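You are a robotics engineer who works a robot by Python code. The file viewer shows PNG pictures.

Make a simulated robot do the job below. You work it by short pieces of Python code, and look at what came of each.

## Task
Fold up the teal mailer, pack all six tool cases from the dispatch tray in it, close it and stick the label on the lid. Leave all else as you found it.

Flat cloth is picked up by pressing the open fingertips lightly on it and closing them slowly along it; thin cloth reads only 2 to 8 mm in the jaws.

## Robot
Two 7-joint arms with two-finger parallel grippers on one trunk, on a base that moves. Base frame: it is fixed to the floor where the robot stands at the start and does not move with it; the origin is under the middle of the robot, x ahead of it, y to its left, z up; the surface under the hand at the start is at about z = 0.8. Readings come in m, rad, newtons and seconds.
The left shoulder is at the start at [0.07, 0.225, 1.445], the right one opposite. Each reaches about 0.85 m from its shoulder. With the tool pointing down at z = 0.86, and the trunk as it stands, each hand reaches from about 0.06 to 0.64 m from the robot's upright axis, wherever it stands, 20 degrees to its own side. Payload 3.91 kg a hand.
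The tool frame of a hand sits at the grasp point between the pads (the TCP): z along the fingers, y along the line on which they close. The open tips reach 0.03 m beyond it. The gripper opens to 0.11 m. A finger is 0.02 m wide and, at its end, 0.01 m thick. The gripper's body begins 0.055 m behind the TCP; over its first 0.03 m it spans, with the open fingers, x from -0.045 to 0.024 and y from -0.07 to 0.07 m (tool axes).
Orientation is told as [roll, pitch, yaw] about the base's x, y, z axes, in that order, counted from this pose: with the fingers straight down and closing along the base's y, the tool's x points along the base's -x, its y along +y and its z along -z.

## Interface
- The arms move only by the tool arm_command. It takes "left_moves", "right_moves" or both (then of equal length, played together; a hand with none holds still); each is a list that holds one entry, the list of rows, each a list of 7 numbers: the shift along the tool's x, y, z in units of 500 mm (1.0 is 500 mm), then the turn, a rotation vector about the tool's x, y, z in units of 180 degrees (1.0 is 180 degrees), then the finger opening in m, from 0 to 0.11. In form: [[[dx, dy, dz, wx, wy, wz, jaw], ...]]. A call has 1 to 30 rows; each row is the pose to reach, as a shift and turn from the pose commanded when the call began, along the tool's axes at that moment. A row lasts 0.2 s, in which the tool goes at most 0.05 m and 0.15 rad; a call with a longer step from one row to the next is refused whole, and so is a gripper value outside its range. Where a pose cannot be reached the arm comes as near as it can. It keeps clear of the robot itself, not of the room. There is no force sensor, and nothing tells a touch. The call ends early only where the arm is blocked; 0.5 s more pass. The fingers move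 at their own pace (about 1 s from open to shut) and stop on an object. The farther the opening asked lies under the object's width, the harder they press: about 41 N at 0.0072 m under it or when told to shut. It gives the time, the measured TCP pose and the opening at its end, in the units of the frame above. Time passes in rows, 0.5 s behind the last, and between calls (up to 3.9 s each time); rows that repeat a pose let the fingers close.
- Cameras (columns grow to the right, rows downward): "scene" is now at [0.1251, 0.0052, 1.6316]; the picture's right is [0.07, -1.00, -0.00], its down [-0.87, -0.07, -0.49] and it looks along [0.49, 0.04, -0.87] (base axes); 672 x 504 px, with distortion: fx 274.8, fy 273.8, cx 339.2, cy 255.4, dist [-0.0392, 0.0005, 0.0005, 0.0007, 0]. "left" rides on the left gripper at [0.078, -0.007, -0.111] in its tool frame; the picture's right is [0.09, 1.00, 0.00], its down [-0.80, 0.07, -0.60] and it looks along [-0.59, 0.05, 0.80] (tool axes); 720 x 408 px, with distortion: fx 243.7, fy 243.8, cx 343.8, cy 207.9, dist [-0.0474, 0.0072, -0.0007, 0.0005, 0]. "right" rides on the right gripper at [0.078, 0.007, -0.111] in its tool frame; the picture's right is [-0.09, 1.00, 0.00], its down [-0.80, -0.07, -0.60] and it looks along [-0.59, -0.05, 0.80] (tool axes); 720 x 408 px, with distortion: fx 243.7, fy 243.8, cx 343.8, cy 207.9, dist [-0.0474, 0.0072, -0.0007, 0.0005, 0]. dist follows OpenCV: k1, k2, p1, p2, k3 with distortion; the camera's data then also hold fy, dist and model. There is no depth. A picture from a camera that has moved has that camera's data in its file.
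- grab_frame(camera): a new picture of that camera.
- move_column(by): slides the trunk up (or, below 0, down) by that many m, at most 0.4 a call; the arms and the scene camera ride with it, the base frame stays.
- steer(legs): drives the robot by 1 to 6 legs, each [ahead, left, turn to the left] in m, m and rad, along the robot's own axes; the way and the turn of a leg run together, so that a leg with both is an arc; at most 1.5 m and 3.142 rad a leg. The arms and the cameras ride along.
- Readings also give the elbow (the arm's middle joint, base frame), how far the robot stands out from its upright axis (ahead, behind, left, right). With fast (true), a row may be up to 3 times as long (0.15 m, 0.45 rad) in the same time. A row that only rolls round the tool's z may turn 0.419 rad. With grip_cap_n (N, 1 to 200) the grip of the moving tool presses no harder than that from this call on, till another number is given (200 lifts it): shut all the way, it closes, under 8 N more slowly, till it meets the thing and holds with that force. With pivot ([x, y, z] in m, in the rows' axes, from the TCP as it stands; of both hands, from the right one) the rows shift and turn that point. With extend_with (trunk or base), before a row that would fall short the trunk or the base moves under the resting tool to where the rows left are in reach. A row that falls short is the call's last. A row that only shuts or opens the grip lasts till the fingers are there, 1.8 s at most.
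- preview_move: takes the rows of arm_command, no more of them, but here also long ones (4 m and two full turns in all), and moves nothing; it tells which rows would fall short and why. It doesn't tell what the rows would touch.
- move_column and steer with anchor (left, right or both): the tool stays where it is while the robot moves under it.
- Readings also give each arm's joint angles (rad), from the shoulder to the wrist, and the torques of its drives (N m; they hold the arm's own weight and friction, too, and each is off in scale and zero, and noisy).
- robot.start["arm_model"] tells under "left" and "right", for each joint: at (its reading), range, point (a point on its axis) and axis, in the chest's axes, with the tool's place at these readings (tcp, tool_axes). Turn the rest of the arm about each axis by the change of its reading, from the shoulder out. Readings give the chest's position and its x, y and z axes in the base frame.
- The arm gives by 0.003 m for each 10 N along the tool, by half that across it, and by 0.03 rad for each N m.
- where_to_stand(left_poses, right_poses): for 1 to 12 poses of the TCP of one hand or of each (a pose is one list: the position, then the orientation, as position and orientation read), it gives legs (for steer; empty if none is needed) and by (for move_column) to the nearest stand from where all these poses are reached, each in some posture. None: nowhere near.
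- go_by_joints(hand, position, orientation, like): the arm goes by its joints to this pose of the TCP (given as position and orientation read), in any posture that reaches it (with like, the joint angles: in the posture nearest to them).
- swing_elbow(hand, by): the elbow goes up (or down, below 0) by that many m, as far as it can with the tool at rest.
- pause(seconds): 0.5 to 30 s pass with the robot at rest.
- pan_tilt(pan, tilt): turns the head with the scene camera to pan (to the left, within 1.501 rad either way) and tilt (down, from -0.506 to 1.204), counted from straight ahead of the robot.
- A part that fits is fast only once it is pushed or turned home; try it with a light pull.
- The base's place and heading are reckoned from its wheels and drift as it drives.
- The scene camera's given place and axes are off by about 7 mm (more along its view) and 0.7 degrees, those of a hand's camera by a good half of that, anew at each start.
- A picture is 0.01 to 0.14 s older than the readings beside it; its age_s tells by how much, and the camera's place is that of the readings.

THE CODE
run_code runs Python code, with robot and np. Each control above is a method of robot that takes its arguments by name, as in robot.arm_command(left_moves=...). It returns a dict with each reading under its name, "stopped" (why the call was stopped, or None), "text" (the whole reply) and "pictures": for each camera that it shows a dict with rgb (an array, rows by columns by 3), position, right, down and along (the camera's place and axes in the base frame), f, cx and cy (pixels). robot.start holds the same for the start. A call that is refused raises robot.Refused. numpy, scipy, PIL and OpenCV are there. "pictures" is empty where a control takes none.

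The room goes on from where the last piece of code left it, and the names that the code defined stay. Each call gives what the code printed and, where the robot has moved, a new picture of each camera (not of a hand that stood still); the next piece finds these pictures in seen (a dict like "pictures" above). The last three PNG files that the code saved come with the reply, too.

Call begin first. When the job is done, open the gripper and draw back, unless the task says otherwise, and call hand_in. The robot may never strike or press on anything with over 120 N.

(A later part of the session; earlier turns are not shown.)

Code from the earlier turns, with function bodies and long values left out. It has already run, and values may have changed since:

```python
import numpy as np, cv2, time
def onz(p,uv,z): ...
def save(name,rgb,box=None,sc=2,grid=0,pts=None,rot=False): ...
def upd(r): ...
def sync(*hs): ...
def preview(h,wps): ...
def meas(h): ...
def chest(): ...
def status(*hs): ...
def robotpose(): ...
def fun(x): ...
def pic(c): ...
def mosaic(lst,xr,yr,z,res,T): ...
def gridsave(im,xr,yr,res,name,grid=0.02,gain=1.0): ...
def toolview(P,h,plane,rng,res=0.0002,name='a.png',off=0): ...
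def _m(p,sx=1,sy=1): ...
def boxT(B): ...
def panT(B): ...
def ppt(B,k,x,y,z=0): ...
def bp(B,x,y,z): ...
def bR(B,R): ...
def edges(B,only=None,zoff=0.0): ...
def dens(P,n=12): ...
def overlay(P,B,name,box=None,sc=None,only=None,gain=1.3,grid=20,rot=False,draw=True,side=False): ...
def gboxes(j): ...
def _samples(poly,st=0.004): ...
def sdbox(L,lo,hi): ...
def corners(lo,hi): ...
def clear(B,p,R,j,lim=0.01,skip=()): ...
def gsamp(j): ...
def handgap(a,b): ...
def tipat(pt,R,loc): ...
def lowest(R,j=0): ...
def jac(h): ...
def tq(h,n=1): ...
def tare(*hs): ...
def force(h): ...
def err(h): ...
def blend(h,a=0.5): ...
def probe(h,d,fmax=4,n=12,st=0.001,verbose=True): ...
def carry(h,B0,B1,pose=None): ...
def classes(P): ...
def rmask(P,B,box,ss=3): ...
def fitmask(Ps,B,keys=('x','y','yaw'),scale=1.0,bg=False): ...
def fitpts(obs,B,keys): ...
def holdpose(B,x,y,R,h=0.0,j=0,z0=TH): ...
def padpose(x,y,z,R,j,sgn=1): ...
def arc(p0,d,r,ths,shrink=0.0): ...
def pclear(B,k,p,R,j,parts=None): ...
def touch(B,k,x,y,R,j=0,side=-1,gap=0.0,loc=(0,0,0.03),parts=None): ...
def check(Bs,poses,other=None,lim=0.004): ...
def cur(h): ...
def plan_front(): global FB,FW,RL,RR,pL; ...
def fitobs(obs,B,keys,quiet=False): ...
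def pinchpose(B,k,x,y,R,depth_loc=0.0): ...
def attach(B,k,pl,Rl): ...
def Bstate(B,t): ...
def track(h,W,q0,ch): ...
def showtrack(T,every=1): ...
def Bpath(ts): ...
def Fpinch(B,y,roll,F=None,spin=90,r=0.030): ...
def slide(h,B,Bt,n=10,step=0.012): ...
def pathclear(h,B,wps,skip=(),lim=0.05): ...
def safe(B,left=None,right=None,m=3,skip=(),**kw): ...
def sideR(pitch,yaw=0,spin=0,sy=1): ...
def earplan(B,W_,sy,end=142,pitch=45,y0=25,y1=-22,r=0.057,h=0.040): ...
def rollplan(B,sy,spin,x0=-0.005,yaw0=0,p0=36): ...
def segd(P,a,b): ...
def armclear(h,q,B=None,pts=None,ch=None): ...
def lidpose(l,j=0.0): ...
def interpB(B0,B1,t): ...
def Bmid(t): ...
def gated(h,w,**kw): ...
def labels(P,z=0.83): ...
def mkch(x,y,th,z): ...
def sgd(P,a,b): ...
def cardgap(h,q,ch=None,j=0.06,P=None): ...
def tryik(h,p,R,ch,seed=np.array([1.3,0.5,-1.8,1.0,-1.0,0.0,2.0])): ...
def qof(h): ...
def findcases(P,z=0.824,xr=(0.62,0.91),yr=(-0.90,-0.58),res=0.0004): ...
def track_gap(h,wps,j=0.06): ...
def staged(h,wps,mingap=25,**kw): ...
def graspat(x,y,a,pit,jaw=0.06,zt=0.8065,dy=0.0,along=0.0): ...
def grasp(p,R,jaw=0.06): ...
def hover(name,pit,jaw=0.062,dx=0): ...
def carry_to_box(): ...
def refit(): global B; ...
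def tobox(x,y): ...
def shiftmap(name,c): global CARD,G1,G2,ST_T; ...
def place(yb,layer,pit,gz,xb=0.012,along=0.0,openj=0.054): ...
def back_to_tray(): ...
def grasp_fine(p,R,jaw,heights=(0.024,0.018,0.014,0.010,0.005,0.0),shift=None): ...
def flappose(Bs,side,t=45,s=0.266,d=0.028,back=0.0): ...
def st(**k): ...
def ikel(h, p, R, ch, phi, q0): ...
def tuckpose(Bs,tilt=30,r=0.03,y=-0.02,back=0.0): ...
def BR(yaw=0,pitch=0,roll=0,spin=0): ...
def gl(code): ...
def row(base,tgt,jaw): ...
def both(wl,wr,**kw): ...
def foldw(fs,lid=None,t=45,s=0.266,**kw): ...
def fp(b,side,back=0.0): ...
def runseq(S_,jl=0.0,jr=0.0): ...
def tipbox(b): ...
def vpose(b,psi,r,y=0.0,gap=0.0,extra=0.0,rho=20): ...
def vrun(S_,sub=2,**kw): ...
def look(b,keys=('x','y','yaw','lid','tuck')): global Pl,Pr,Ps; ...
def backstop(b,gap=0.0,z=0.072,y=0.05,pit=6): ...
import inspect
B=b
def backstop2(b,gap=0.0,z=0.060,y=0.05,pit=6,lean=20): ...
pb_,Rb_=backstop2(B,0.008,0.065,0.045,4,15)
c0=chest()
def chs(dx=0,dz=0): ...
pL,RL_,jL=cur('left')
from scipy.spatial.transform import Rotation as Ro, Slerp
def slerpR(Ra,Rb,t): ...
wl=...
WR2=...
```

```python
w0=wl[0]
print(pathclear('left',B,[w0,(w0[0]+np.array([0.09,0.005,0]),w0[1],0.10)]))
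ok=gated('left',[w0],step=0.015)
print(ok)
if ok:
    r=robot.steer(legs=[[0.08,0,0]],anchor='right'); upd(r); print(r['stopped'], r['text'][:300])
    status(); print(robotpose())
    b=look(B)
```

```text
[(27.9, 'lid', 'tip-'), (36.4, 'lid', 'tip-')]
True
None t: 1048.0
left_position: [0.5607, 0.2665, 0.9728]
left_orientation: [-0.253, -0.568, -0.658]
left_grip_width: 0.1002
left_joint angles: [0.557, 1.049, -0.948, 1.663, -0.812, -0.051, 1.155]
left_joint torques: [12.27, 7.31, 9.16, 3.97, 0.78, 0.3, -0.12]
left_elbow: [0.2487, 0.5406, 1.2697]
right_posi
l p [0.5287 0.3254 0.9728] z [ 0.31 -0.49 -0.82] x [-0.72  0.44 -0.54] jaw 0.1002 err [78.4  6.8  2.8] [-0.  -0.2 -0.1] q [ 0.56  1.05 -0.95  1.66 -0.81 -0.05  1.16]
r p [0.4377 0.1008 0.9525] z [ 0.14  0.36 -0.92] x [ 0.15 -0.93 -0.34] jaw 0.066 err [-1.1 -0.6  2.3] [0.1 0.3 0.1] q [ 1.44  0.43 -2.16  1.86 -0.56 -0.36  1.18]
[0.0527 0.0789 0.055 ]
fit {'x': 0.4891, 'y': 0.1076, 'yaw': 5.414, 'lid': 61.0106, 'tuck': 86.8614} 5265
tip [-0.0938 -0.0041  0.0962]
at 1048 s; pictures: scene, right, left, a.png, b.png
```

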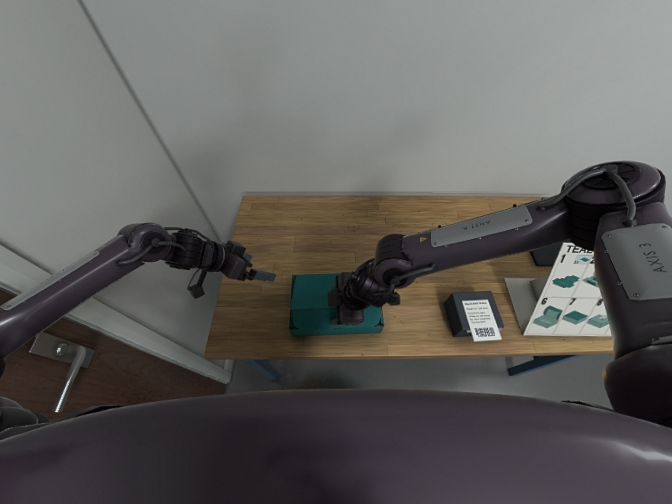

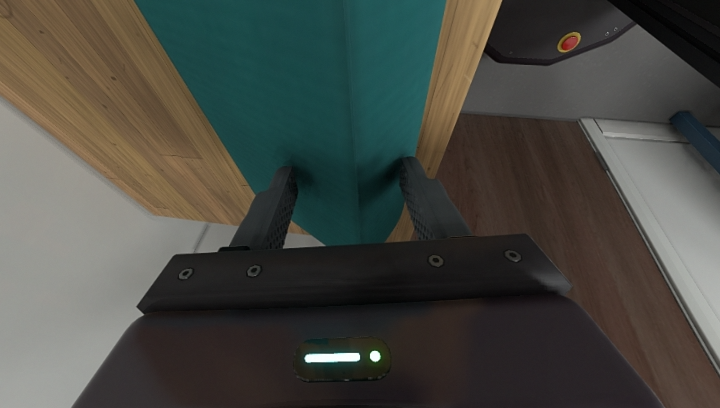

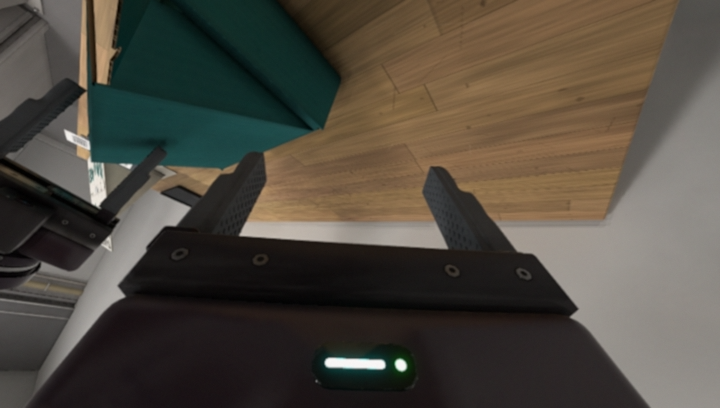

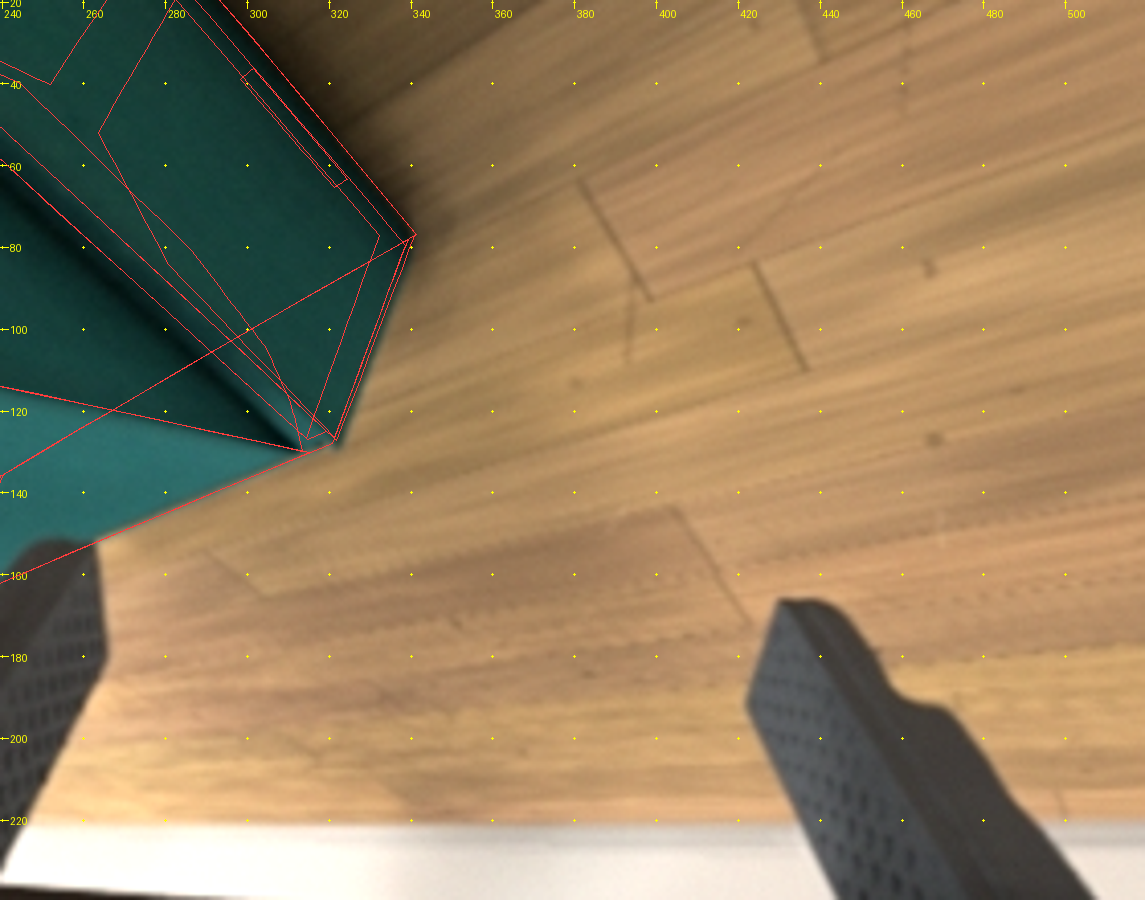

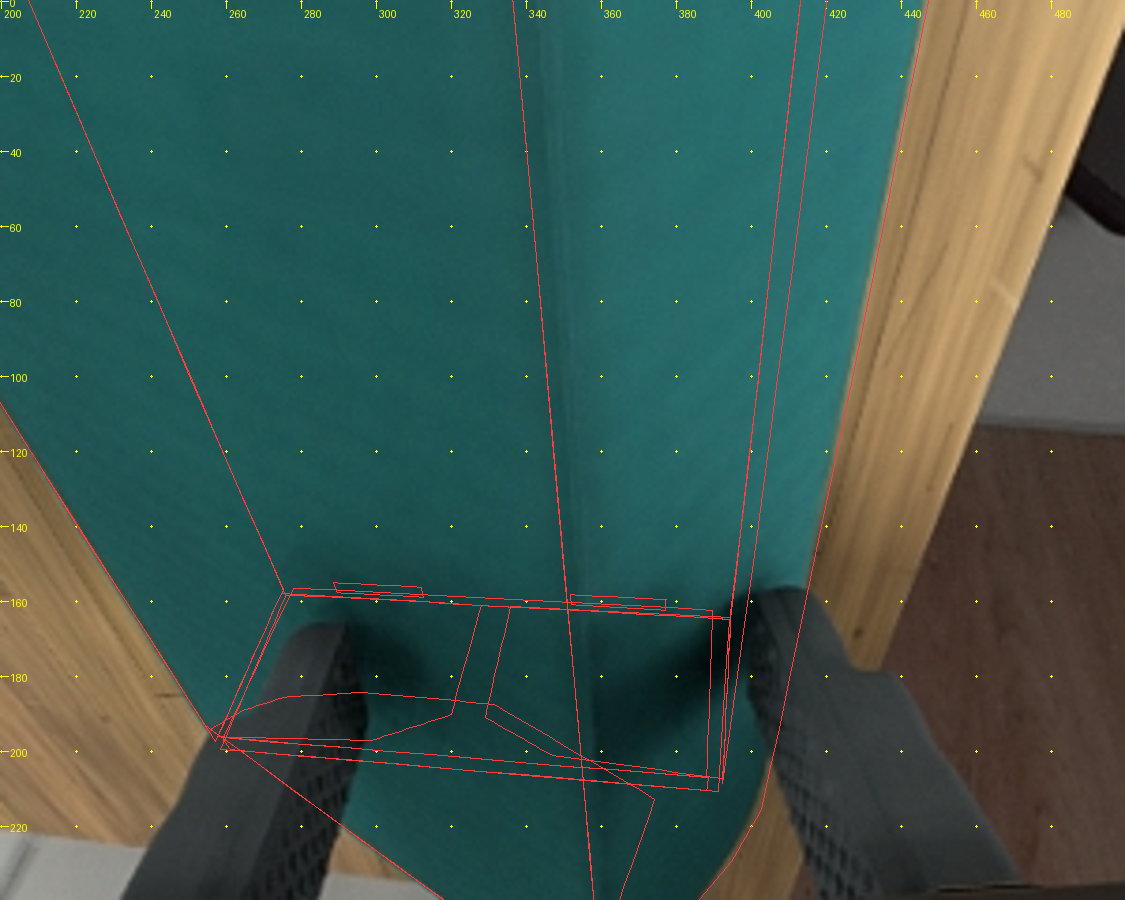

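```python
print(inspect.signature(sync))
sync('left')
status()
B=st(x=0.4891,y=0.1085,yaw=5.35,lid=60.6,tuck=88)
pb_,Rb_=backstop2(B,0.004,0.065,0.045,4,15)
Mb=bR(B,np.eye(3))
wl=[(bp(B,0.11,0.18,0.16),slerpR(cur('left')[1],Rb_,0.75),0.10),(pb_+Mb@np.array([0.025,0.03,0.07]),Rb_,0.10),(pb_+Mb@np.array([0.010,0.0,0.0]),Rb_,0.10)]
print(pathclear('left',B,wl))
print([handgap(w,cur('right')) for w in wl])
ok=gated('left',wl,step=0.015); print(ok)
status()
Ps=pic('scene');Pl=pic('left');Pr=pic('right')
overlay(Pl,B,'a.png',box=(100,0,620,240),gain=1.5)
```

```text
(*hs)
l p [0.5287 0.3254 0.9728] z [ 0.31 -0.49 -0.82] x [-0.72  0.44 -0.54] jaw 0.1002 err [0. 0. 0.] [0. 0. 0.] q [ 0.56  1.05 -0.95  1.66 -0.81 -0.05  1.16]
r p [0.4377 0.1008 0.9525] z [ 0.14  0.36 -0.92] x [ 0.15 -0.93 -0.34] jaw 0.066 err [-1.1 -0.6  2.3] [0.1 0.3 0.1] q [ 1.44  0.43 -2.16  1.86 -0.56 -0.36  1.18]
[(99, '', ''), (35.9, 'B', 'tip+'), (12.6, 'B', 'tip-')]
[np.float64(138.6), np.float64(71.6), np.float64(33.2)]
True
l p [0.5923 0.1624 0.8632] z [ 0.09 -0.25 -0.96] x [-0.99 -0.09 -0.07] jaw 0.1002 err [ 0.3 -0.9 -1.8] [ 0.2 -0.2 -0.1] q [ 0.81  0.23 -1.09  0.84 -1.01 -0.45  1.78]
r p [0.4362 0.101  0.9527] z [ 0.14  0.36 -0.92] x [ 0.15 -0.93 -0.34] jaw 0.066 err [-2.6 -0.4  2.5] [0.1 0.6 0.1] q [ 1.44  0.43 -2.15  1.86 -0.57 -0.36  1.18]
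at 1054 s; pictures: scene, left, a.png
```

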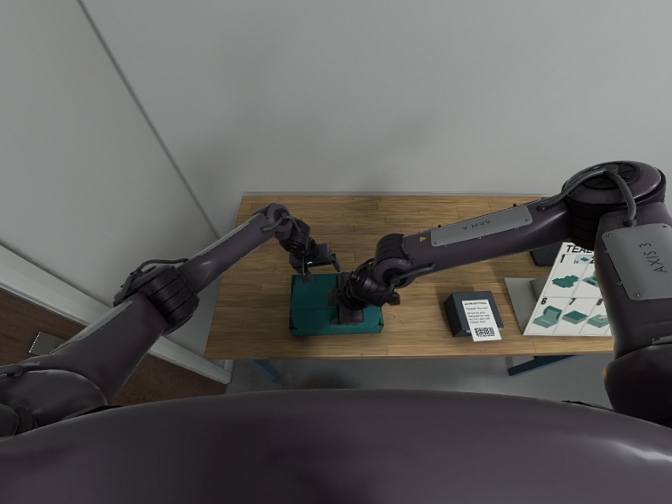

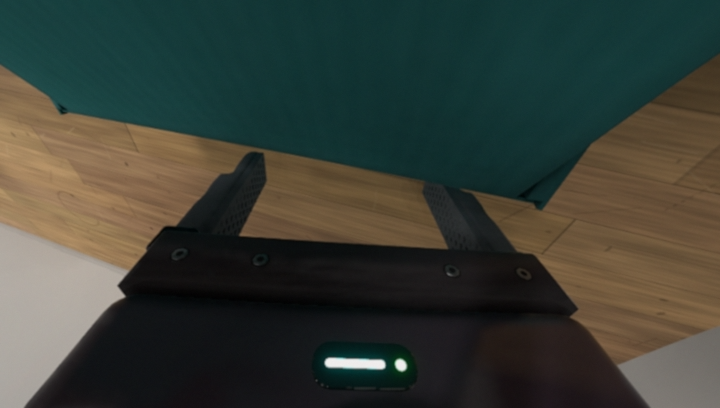

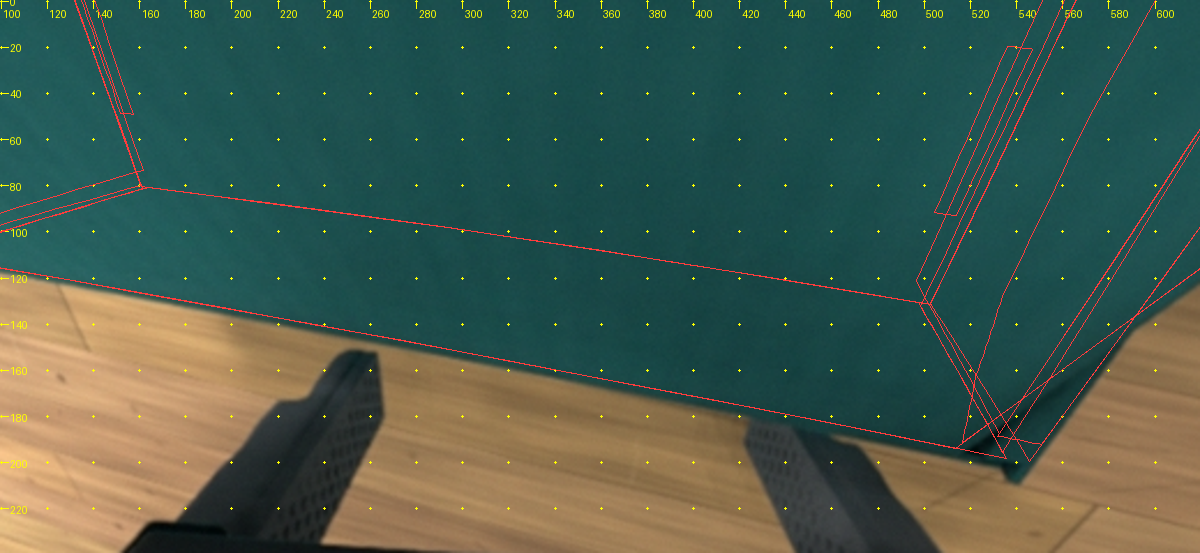

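```python
pb_,Rb_=backstop2(B,0.0022,0.065,0.045,4,15)
print(clear(B,pb_,Rb_,0.10,0.004))
ok=gated('left',[(pb_,Rb_,0.10)],step=0.004); print(ok); status()
print(cur('right')[0],cur('right')[2])
for l,th,ps,r in [(60,92,6,.045),(60,96,8,.044),(60,102,11,.043),(62,109,14,.042),(66,109,14,.041),(70,109,14,.039)]:
    bb=st(lid=l,tuck=th); w=vpose(bb,ps,r); print(l,th,np.round(w[0],4),round(w[2],4),round(w[3],4),tipbox(bb),handgap(w[:3],cur('left')),clear(bb,w[0],w[1],w[2],0.012))
```

```text
{'B': ('tip-', 0.8), 'lid': ('fin+', 0.8), 'wL': ('fin+', 2.7)}
True
l p [0.5805 0.1622 0.8641] z [ 0.09 -0.25 -0.96] x [-0.99 -0.09 -0.07] jaw 0.1002 err [ 0.2 -0.  -0.9] [ 0.2 -0.2 -0.1] q [ 0.78  0.27 -1.08  0.93 -1.01 -0.48  1.82]
r p [0.4362 0.101  0.9527] z [ 0.14  0.36 -0.92] x [ 0.15 -0.93 -0.34] jaw 0.066 err [-2.6 -0.4  2.5] [0.1 0.6 0.1] q [ 1.44  0.43 -2.15  1.86 -0.57 -0.36  1.18]
[0.4388 0.1014 0.9502] 0.06573451174631918
60 92 [0.4468 0.1027 0.9498] 0.0778 0.0628 [-0.0881  0.      0.0962] 36.1 {'lid': ('tip-', 0.9), 'tuck': ('tip+', 0.2)}
60 96 [0.4461 0.1027 0.9501] 0.0725 0.0601 [-0.084   0.      0.0941] 34.8 {'lid': ('tip-', 0.3), 'tuck': ('tip+', 0.0)}
60 102 [0.4454 0.1026 0.9502] 0.0657 0.0569 [-0.0777 -0.      0.0914] 33.4 {'lid': ('tip-', 0.1), 'tuck': ('tip+', 0.2)}
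62 109 [0.4451 0.1026 0.9452] 0.0612 0.0576 [-0.0704  0.      0.0838] 35.2 {'lid': ('tip-', 0.2), 'tuck': ('tip+', 0.4)}
66 109 [0.4449 0.1026 0.9362] 0.0649 0.063 [-0.0709 -0.      0.0731] 36.7 {'lid': ('tip-', 0.8), 'tuck': ('tip+', 0.0)}
70 109 [0.445  0.1026 0.9279] 0.068 0.0675 [-0.0706  0.      0.0624] 38.6 {'lid': ('tip-', 0.6), 'tuck': ('tip+', 0.2)}
at 1054 s; pictures: scene, left
```

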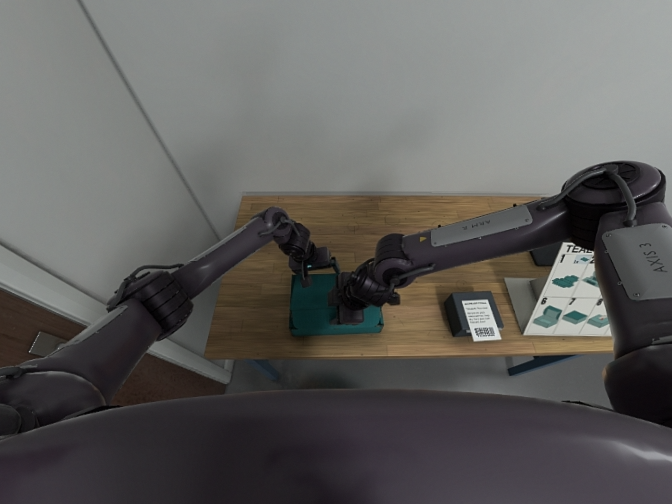

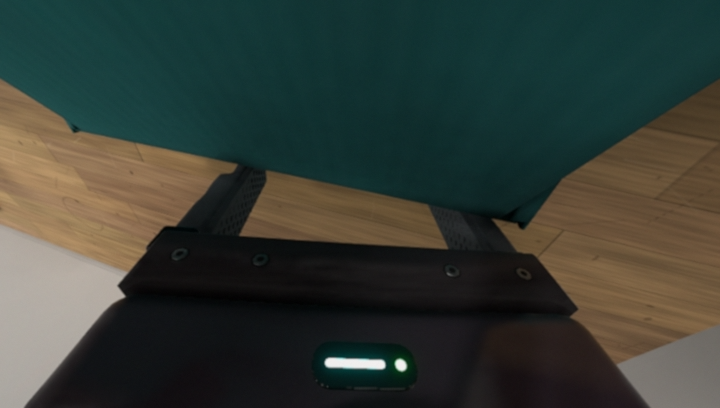

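```python
from scipy.optimize import brentq
JV=cur('right')[2]
def vfix(l,th,ps,j=None):
    j=JV if j is None else j
    bb=st(lid=l,tuck=th)
    r=brentq(lambda r:vpose(bb,ps,r)[2]-j,0.01,0.07)
    w=vpose(bb,ps,r); return (w[0],w[1],j),r
S2=[(60,102,11),(60.5,108,13)]
W2_=[vfix(*s) for s in S2]; print([ (np.round(w[0][0],4),round(w[1],4)) for w in W2_])
ok=gated('right',[w[0] for w in W2_],step=0.003,rstep=0.03); print(ok); status()
b=look(st(lid=60.5,tuck=103))
```

```text
[(array([0.4454, 0.1026, 0.9502]), 0.043), (array([0.4475, 0.1028, 0.9461]), 0.0454)]
True
l p [0.581  0.1622 0.8642] z [ 0.09 -0.25 -0.96] x [-0.99 -0.09 -0.07] jaw 0.1003 err [ 0.7 -0.1 -0.8] [ 0.2 -0.2 -0.1] q [ 0.78  0.27 -1.08  0.92 -1.01 -0.48  1.82]
r p [0.4436 0.1003 0.9508] z [ 0.17  0.36 -0.92] x [ 0.17 -0.93 -0.33] jaw 0.0661 err [-4.  -2.5  4.7] [-0.   0.6  0.4] q [ 1.43  0.43 -2.16  1.84 -0.55 -0.38  1.15]
fit {'x': 0.4892, 'y': 0.1106, 'yaw': 7.515, 'lid': 60.4472, 'tuck': 101.8707} 10094
tip [-0.0776 -0.0009  0.0902]
at 1056 s; pictures: scene, right, a.png, b.png
```

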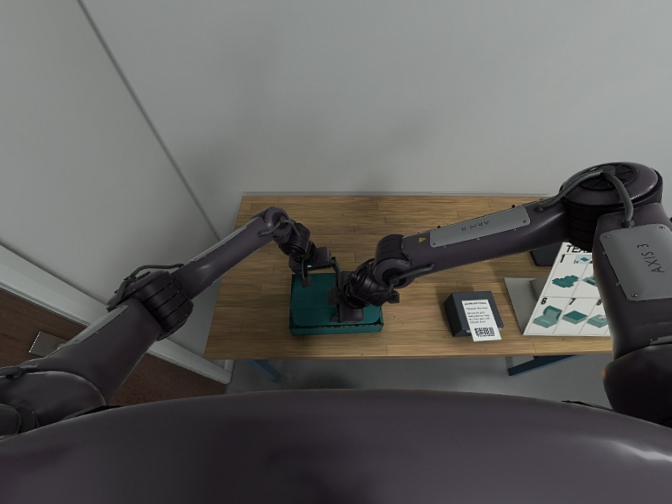

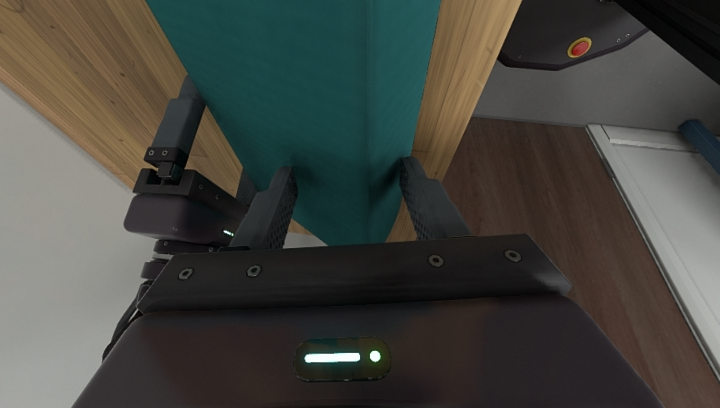

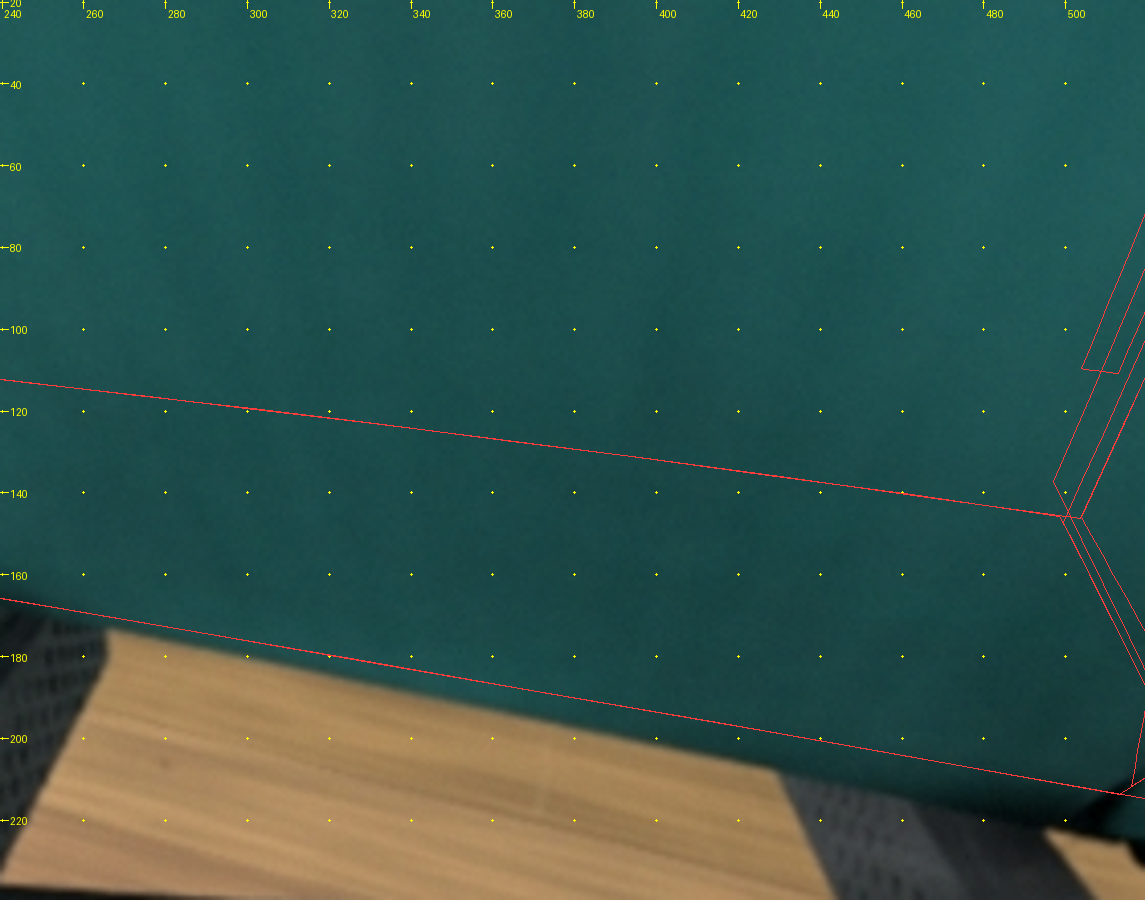

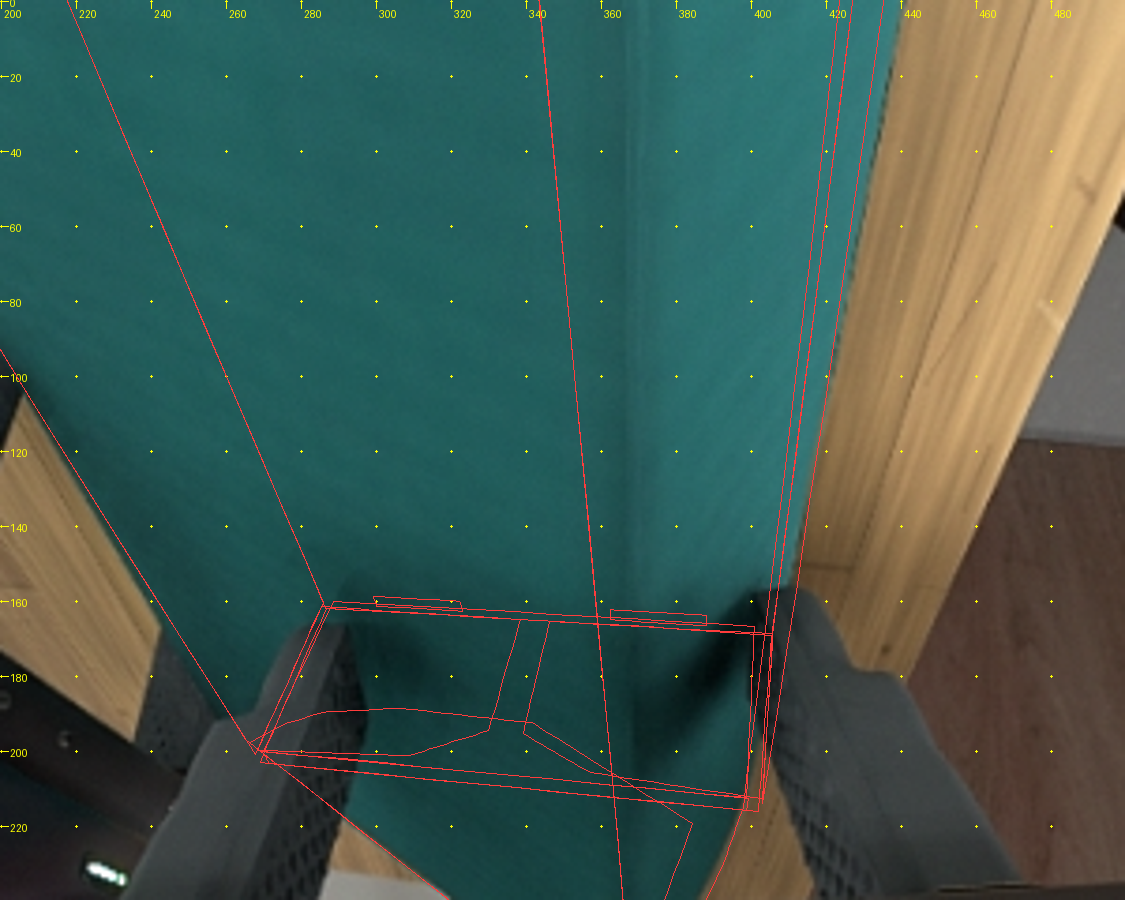

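```python
save('a.png',Pr,(330,0,480,150),7)
save('b.png',Ps,(275,255,405,350),8)
cp=Pr['position']; print(tobox(cp[0],cp[1]),cp[2]-0.8)
cp=Ps['position']; print(tobox(cp[0],cp[1]),cp[2]-0.8)
overlay(Pl,B,'c.png',box=(20,60,640,260),gain=1.5)
```

```text
[-0.0675 -0.1127] 0.22282210188967655
[-0.3119  0.005 ] 0.7979490420567141
at 1056 s; pictures: a.png, b.png, c.png
```

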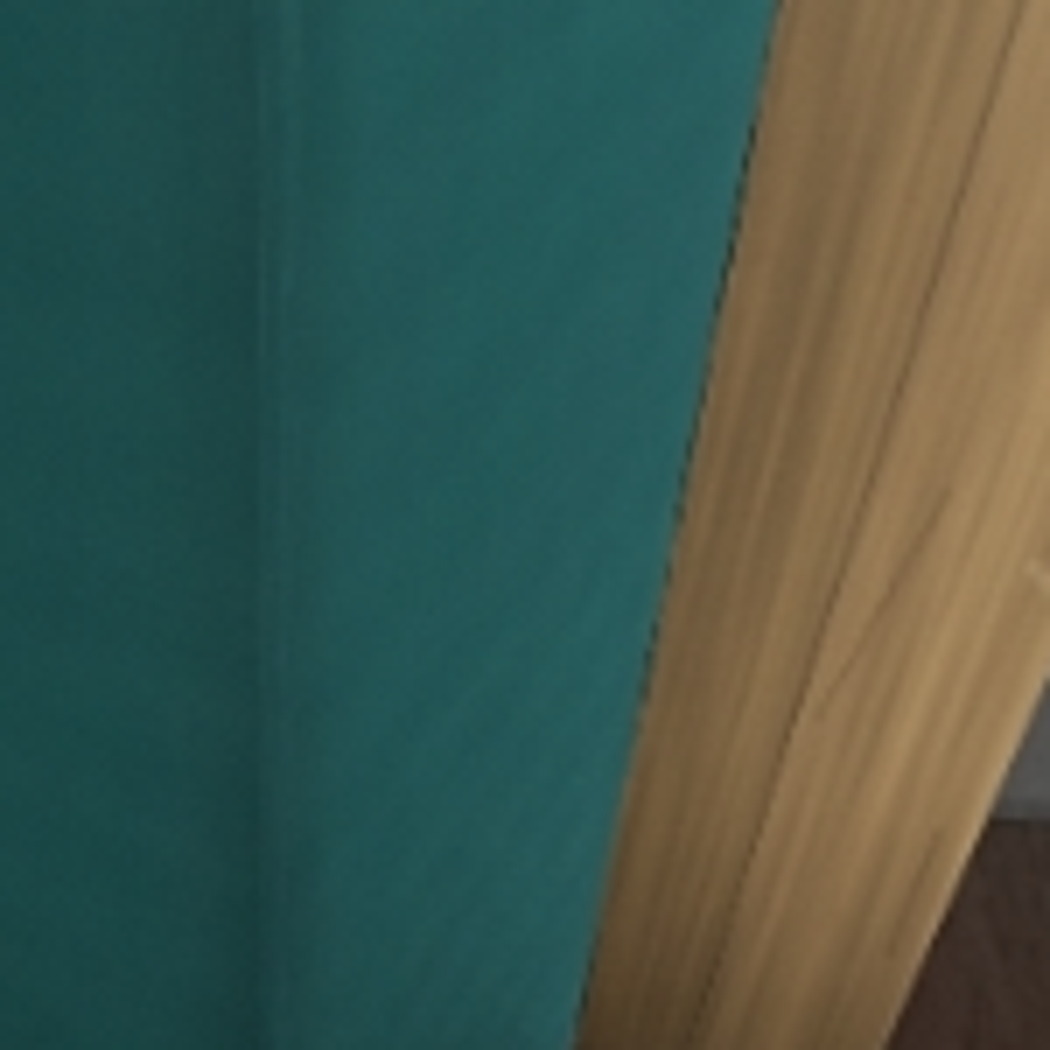

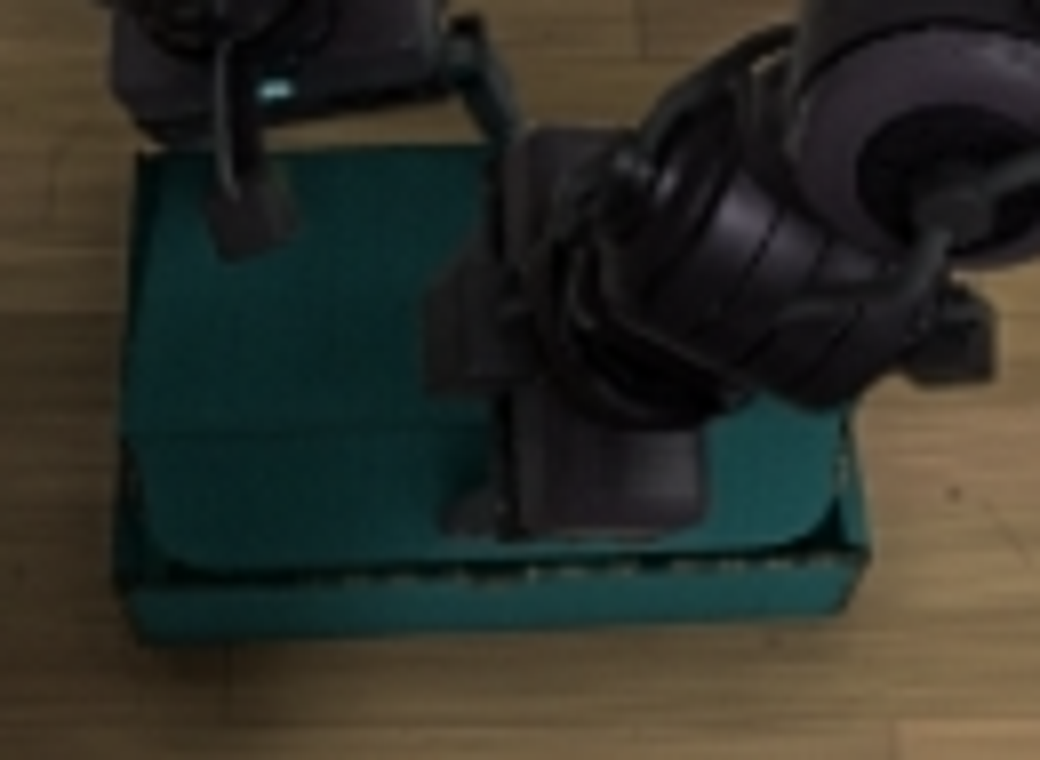

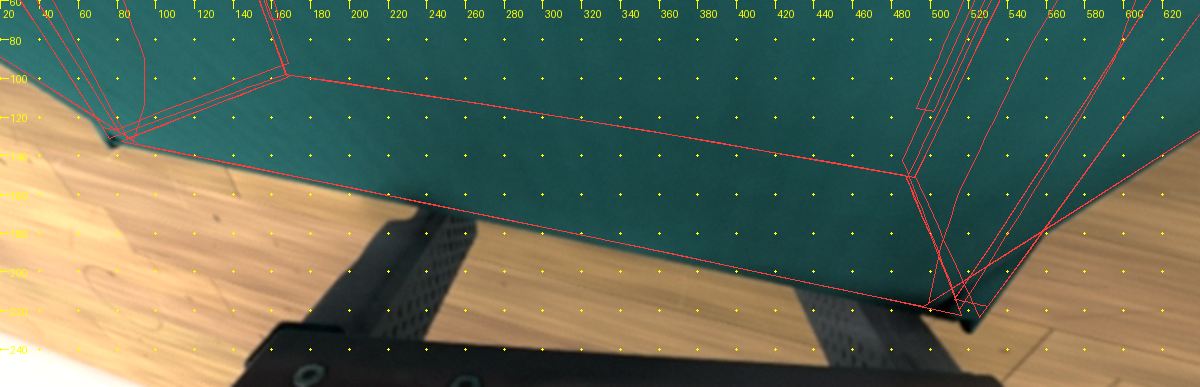

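```python
B=st(x=0.4900)
def bx(P,uv,z):
    p=onz(P,uv,0.8+z); return np.round(tobox(p[0],p[1]),4)
for uv in [(330+755/7,100/7),(330+690/7,470/7),(330+585/7,980/7)]:
    print('edge',bx(Pr,uv,0.09),bx(Pr,uv,0.0705))
for uv in [(330+275/7,100/7),(330+275/7,900/7)]:
    print('crease',bx(Pr,uv,0.150),bx(Pr,uv,0.145))
for l in (60,61,62,63):
    P_=ppt(st(lid=l),'lid',0.3135,0,-0.00125); print(l,tobox(P_[0],P_[1]),P_[2]-0.8)
for uv in [(275+250/8,255+567/8),(275+720/8,255+549/8)]:
    print('scene tip',bx(Ps,uv,0.09),bx(Ps,uv,0.085))
for uv in [(275+250/8,255+581/8),(275+720/8,255+565/8)]:
    print('scene fw top',bx(Ps,uv,0.0705))
for uv in [(275+250/8,255+432/8),(275+450/8,255+426/8)]:
    print('scene crease',bx(Ps,uv,0.15))
p,R=meas('right')[:2]
for s in (1,-1):
    t_=p+0.03*R[:,2]+s*0.033*R[:,1]+0.009*R[:,0]; print(tobox(t_[0],t_[1]),t_[2]-0.8)
```

```text
edge [-0.0816 -0.0701] [-0.0835 -0.0639]
edge [-0.082 -0.047] [-0.084  -0.0374]
edge [-0.0817  0.0012] [-0.0836  0.0179]
crease [-0.059  -0.0894] [-0.0584 -0.0878]
crease [-0.0592 -0.0541] [-0.0586 -0.05  ]
60 [-0.0549  0.    ] 0.1546726419416914
61 [-0.0563 -0.    ] 0.1522549833832192
62 [-0.0577  0.    ] 0.14981287751051386
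63 [-0.059  0.   ] 0.14734706821268095
scene tip [-0.0826  0.0762] [-0.081   0.0767]
scene tip [-0.083  -0.0786] [-0.0814 -0.0792]
scene fw top [-0.0811  0.0781]
scene fw top [-0.0822 -0.0804]
scene crease [-0.0591  0.0709]
scene crease [-0.0596  0.0088]
[-0.0725 -0.0022] 0.11317195732171514
[-0.0081 -0.0018] 0.12735210609150727
at 1056 s; pictures: none, as the robot has not moved
```

```python
Mb=bR(B,np.eye(3))
p,R,j=cur('right')
ok=gated('right',[(p+Mb@np.array([0.0055,0,0.001]),R,j)],step=0.002); print(ok); status()
def tips():
    p,R=meas('right')[:2]
    for s in (1,-1):
        t_=p+0.03*R[:,2]+s*0.033*R[:,1]+0.009*R[:,0]; print('tip',tobox(t_[0],t_[1]),round(t_[2]-0.8,4))
tips()
Ps=pic('scene');Pr=pic('right')
save('a.png',Pr,(330,0,480,150),7)
save('b.png',Ps,(275,255,405,350),8)
```

```text
True
l p [0.5803 0.1621 0.864 ] z [ 0.09 -0.25 -0.96] x [-0.99 -0.09 -0.07] jaw 0.1002 err [ 0.  -0.1 -1. ] [ 0.2 -0.2 -0.1] q [ 0.78  0.27 -1.08  0.92 -1.01 -0.48  1.82]
r p [0.449  0.1007 0.9488] z [ 0.17  0.36 -0.92] x [ 0.17 -0.93 -0.33] jaw 0.0659 err [-4.1 -2.6  1.7] [-0.2  0.7  0.4] q [ 1.43  0.42 -2.16  1.83 -0.55 -0.37  1.14]
tip [-0.0672 -0.0024] 0.1112
tip [-0.0027 -0.002 ] 0.1253
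at 1057 s; pictures: scene, right, a.png, b.png
```

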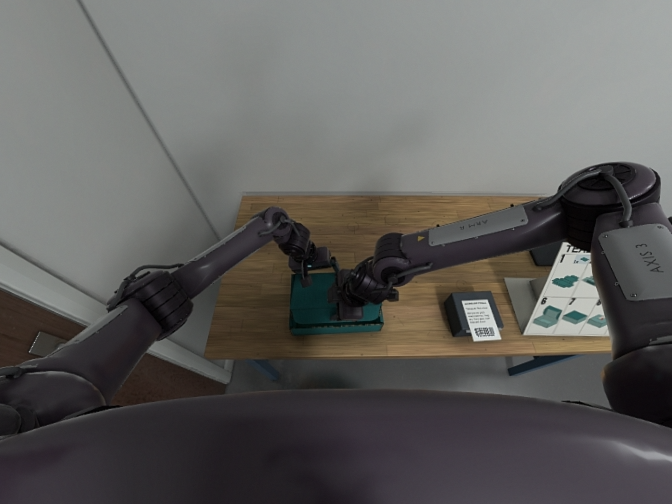

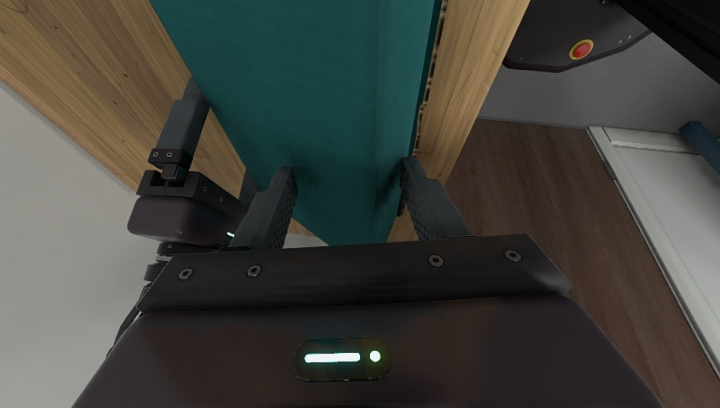

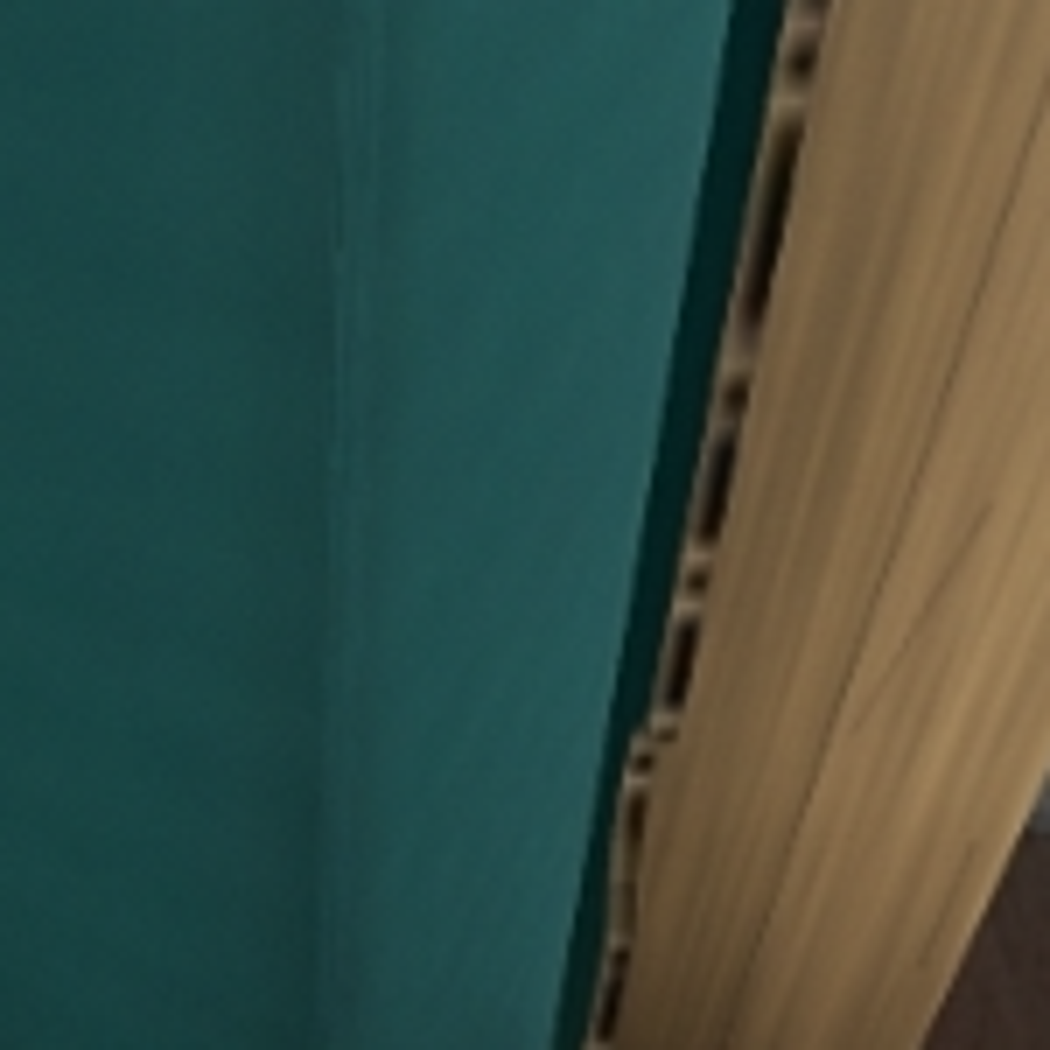

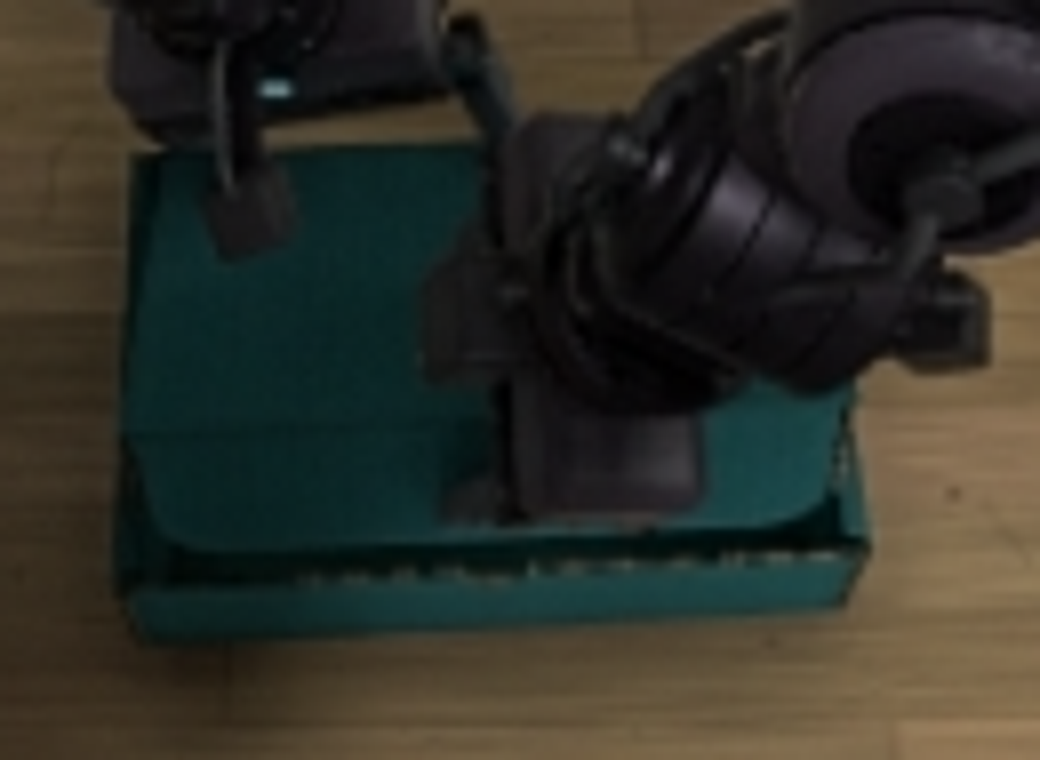

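```python
p,R,j=cur('right')
ok=gated('right',[(p+Mb@np.array([0.0,0,-0.010]),R,j),(p+Mb@np.array([-0.002,0,-0.022]),R,j)],step=0.003); print(ok); status(); tips()
Ps=pic('scene');Pr=pic('right')
save('a.png',Pr,(300,0,500,240),4)
save('b.png',Ps,(275,255,405,350),8)
```

```text
True
l p [0.5802 0.1622 0.864 ] z [ 0.09 -0.25 -0.96] x [-0.99 -0.09 -0.07] jaw 0.1002 err [-0.1 -0.1 -1. ] [ 0.2 -0.2 -0.1] q [ 0.78  0.26 -1.08  0.92 -1.01 -0.48  1.82]
r p [0.4483 0.1023 0.9305] z [ 0.18  0.36 -0.92] x [ 0.17 -0.93 -0.33] jaw 0.066 err [-2.7 -0.8  5.4] [-0.1 -0.2  0.2] q [ 1.39  0.41 -2.17  1.78 -0.5  -0.39  1.1 ]
tip [-0.0671 -0.0006] 0.0925
tip [-0.0029 -0.0003] 0.1076
at 1059 s; pictures: scene, right, a.png, b.png
```

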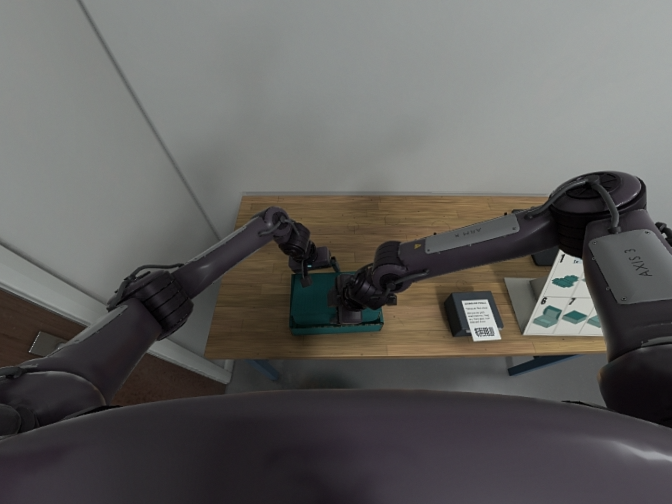

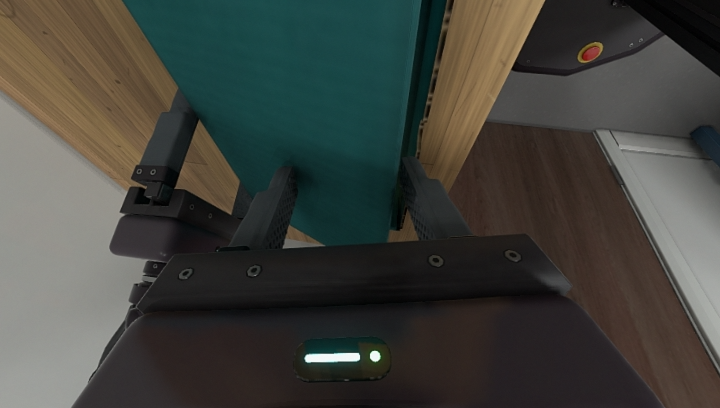

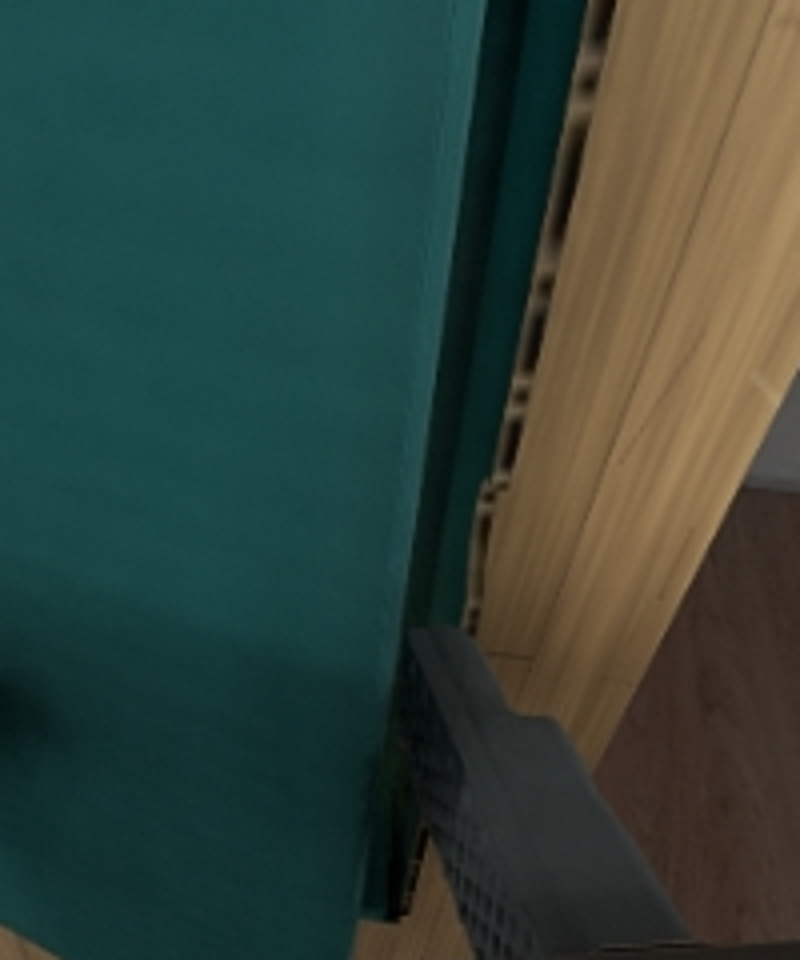

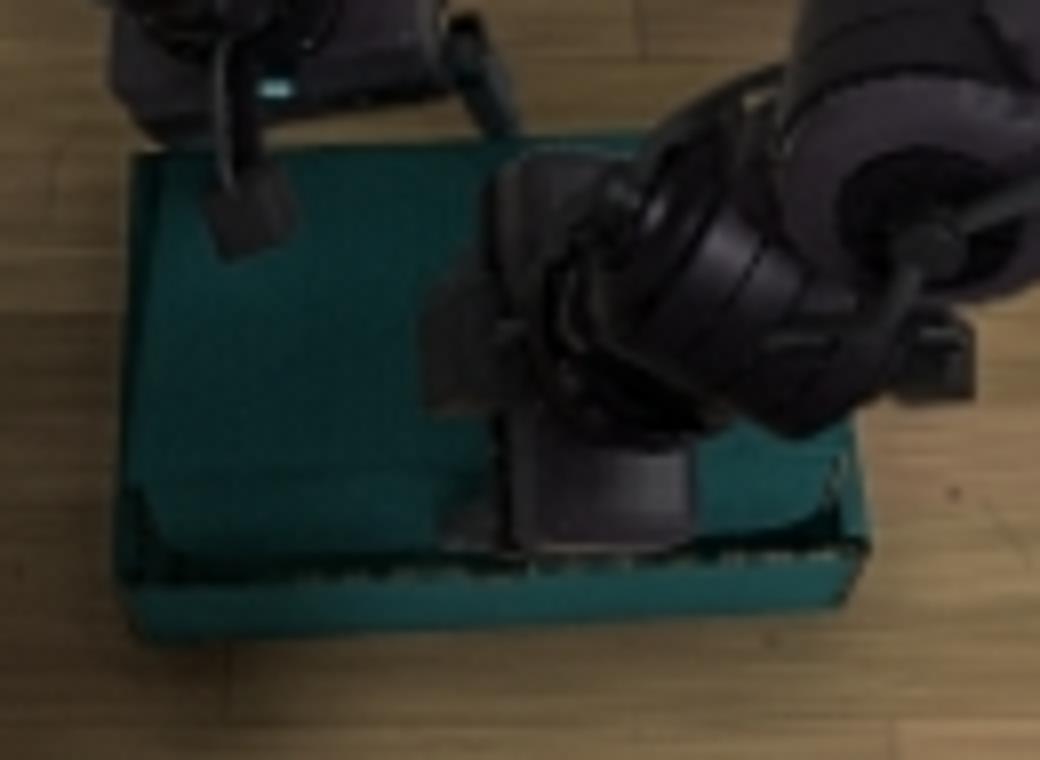

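```python
p,R,j=cur('right')
ok=gated('right',[(p+Mb@np.array([-0.006,0,-0.009]),R,j)],step=0.003); print(ok); status(); tips()
if ok:
    p,R,j=cur('right')
    ok=gated('right',[(p+Mb@np.array([-0.014,0,0.004]),R,j),(p+Mb@np.array([-0.026,0,0.008]),R,j)],step=0.003); print(ok); status(); tips()
Ps=pic('scene');Pr=pic('right')
save('a.png',Pr,(230,0,500,240),4)
save('b.png',Ps,(275,255,405,350),8)
```

```text
True
l p [0.5803 0.1621 0.864 ] z [ 0.09 -0.25 -0.96] x [-0.99 -0.09 -0.07] jaw 0.1002 err [ 0.  -0.1 -1. ] [ 0.2 -0.2 -0.1] q [ 0.78  0.27 -1.08  0.92 -1.01 -0.48  1.82]
r p [0.4449 0.1026 0.9198] z [ 0.18  0.36 -0.92] x [ 0.17 -0.93 -0.33] jaw 0.0662 err [-0.1 -0.   3.7] [-0.1 -0.3  0.1] q [ 1.36  0.4  -2.18  1.77 -0.48 -0.41  1.09]
tip [-0.0704  0.    ] 0.0818
tip [-0.0061  0.0001] 0.0969
True
l p [0.5801 0.1622 0.8637] z [ 0.09 -0.25 -0.96] x [-0.99 -0.09 -0.07] jaw 0.1002 err [-0.2 -0.1 -1.3] [ 0.2 -0.2 -0.1] q [ 0.78  0.26 -1.08  0.92 -1.01 -0.48  1.81]
r p [0.418  0.1003 0.9257] z [ 0.17  0.36 -0.92] x [ 0.16 -0.93 -0.33] jaw 0.0654 err [-1.2  0.2  1.6] [-0.1  0.2  0.1] q [ 1.36  0.42 -2.2   1.85 -0.48 -0.46  1.11]
tip [-0.0977  0.0003] 0.0879
tip [-0.0333  0.0004] 0.1025
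at 1062 s; pictures: scene, right, a.png, b.png
```

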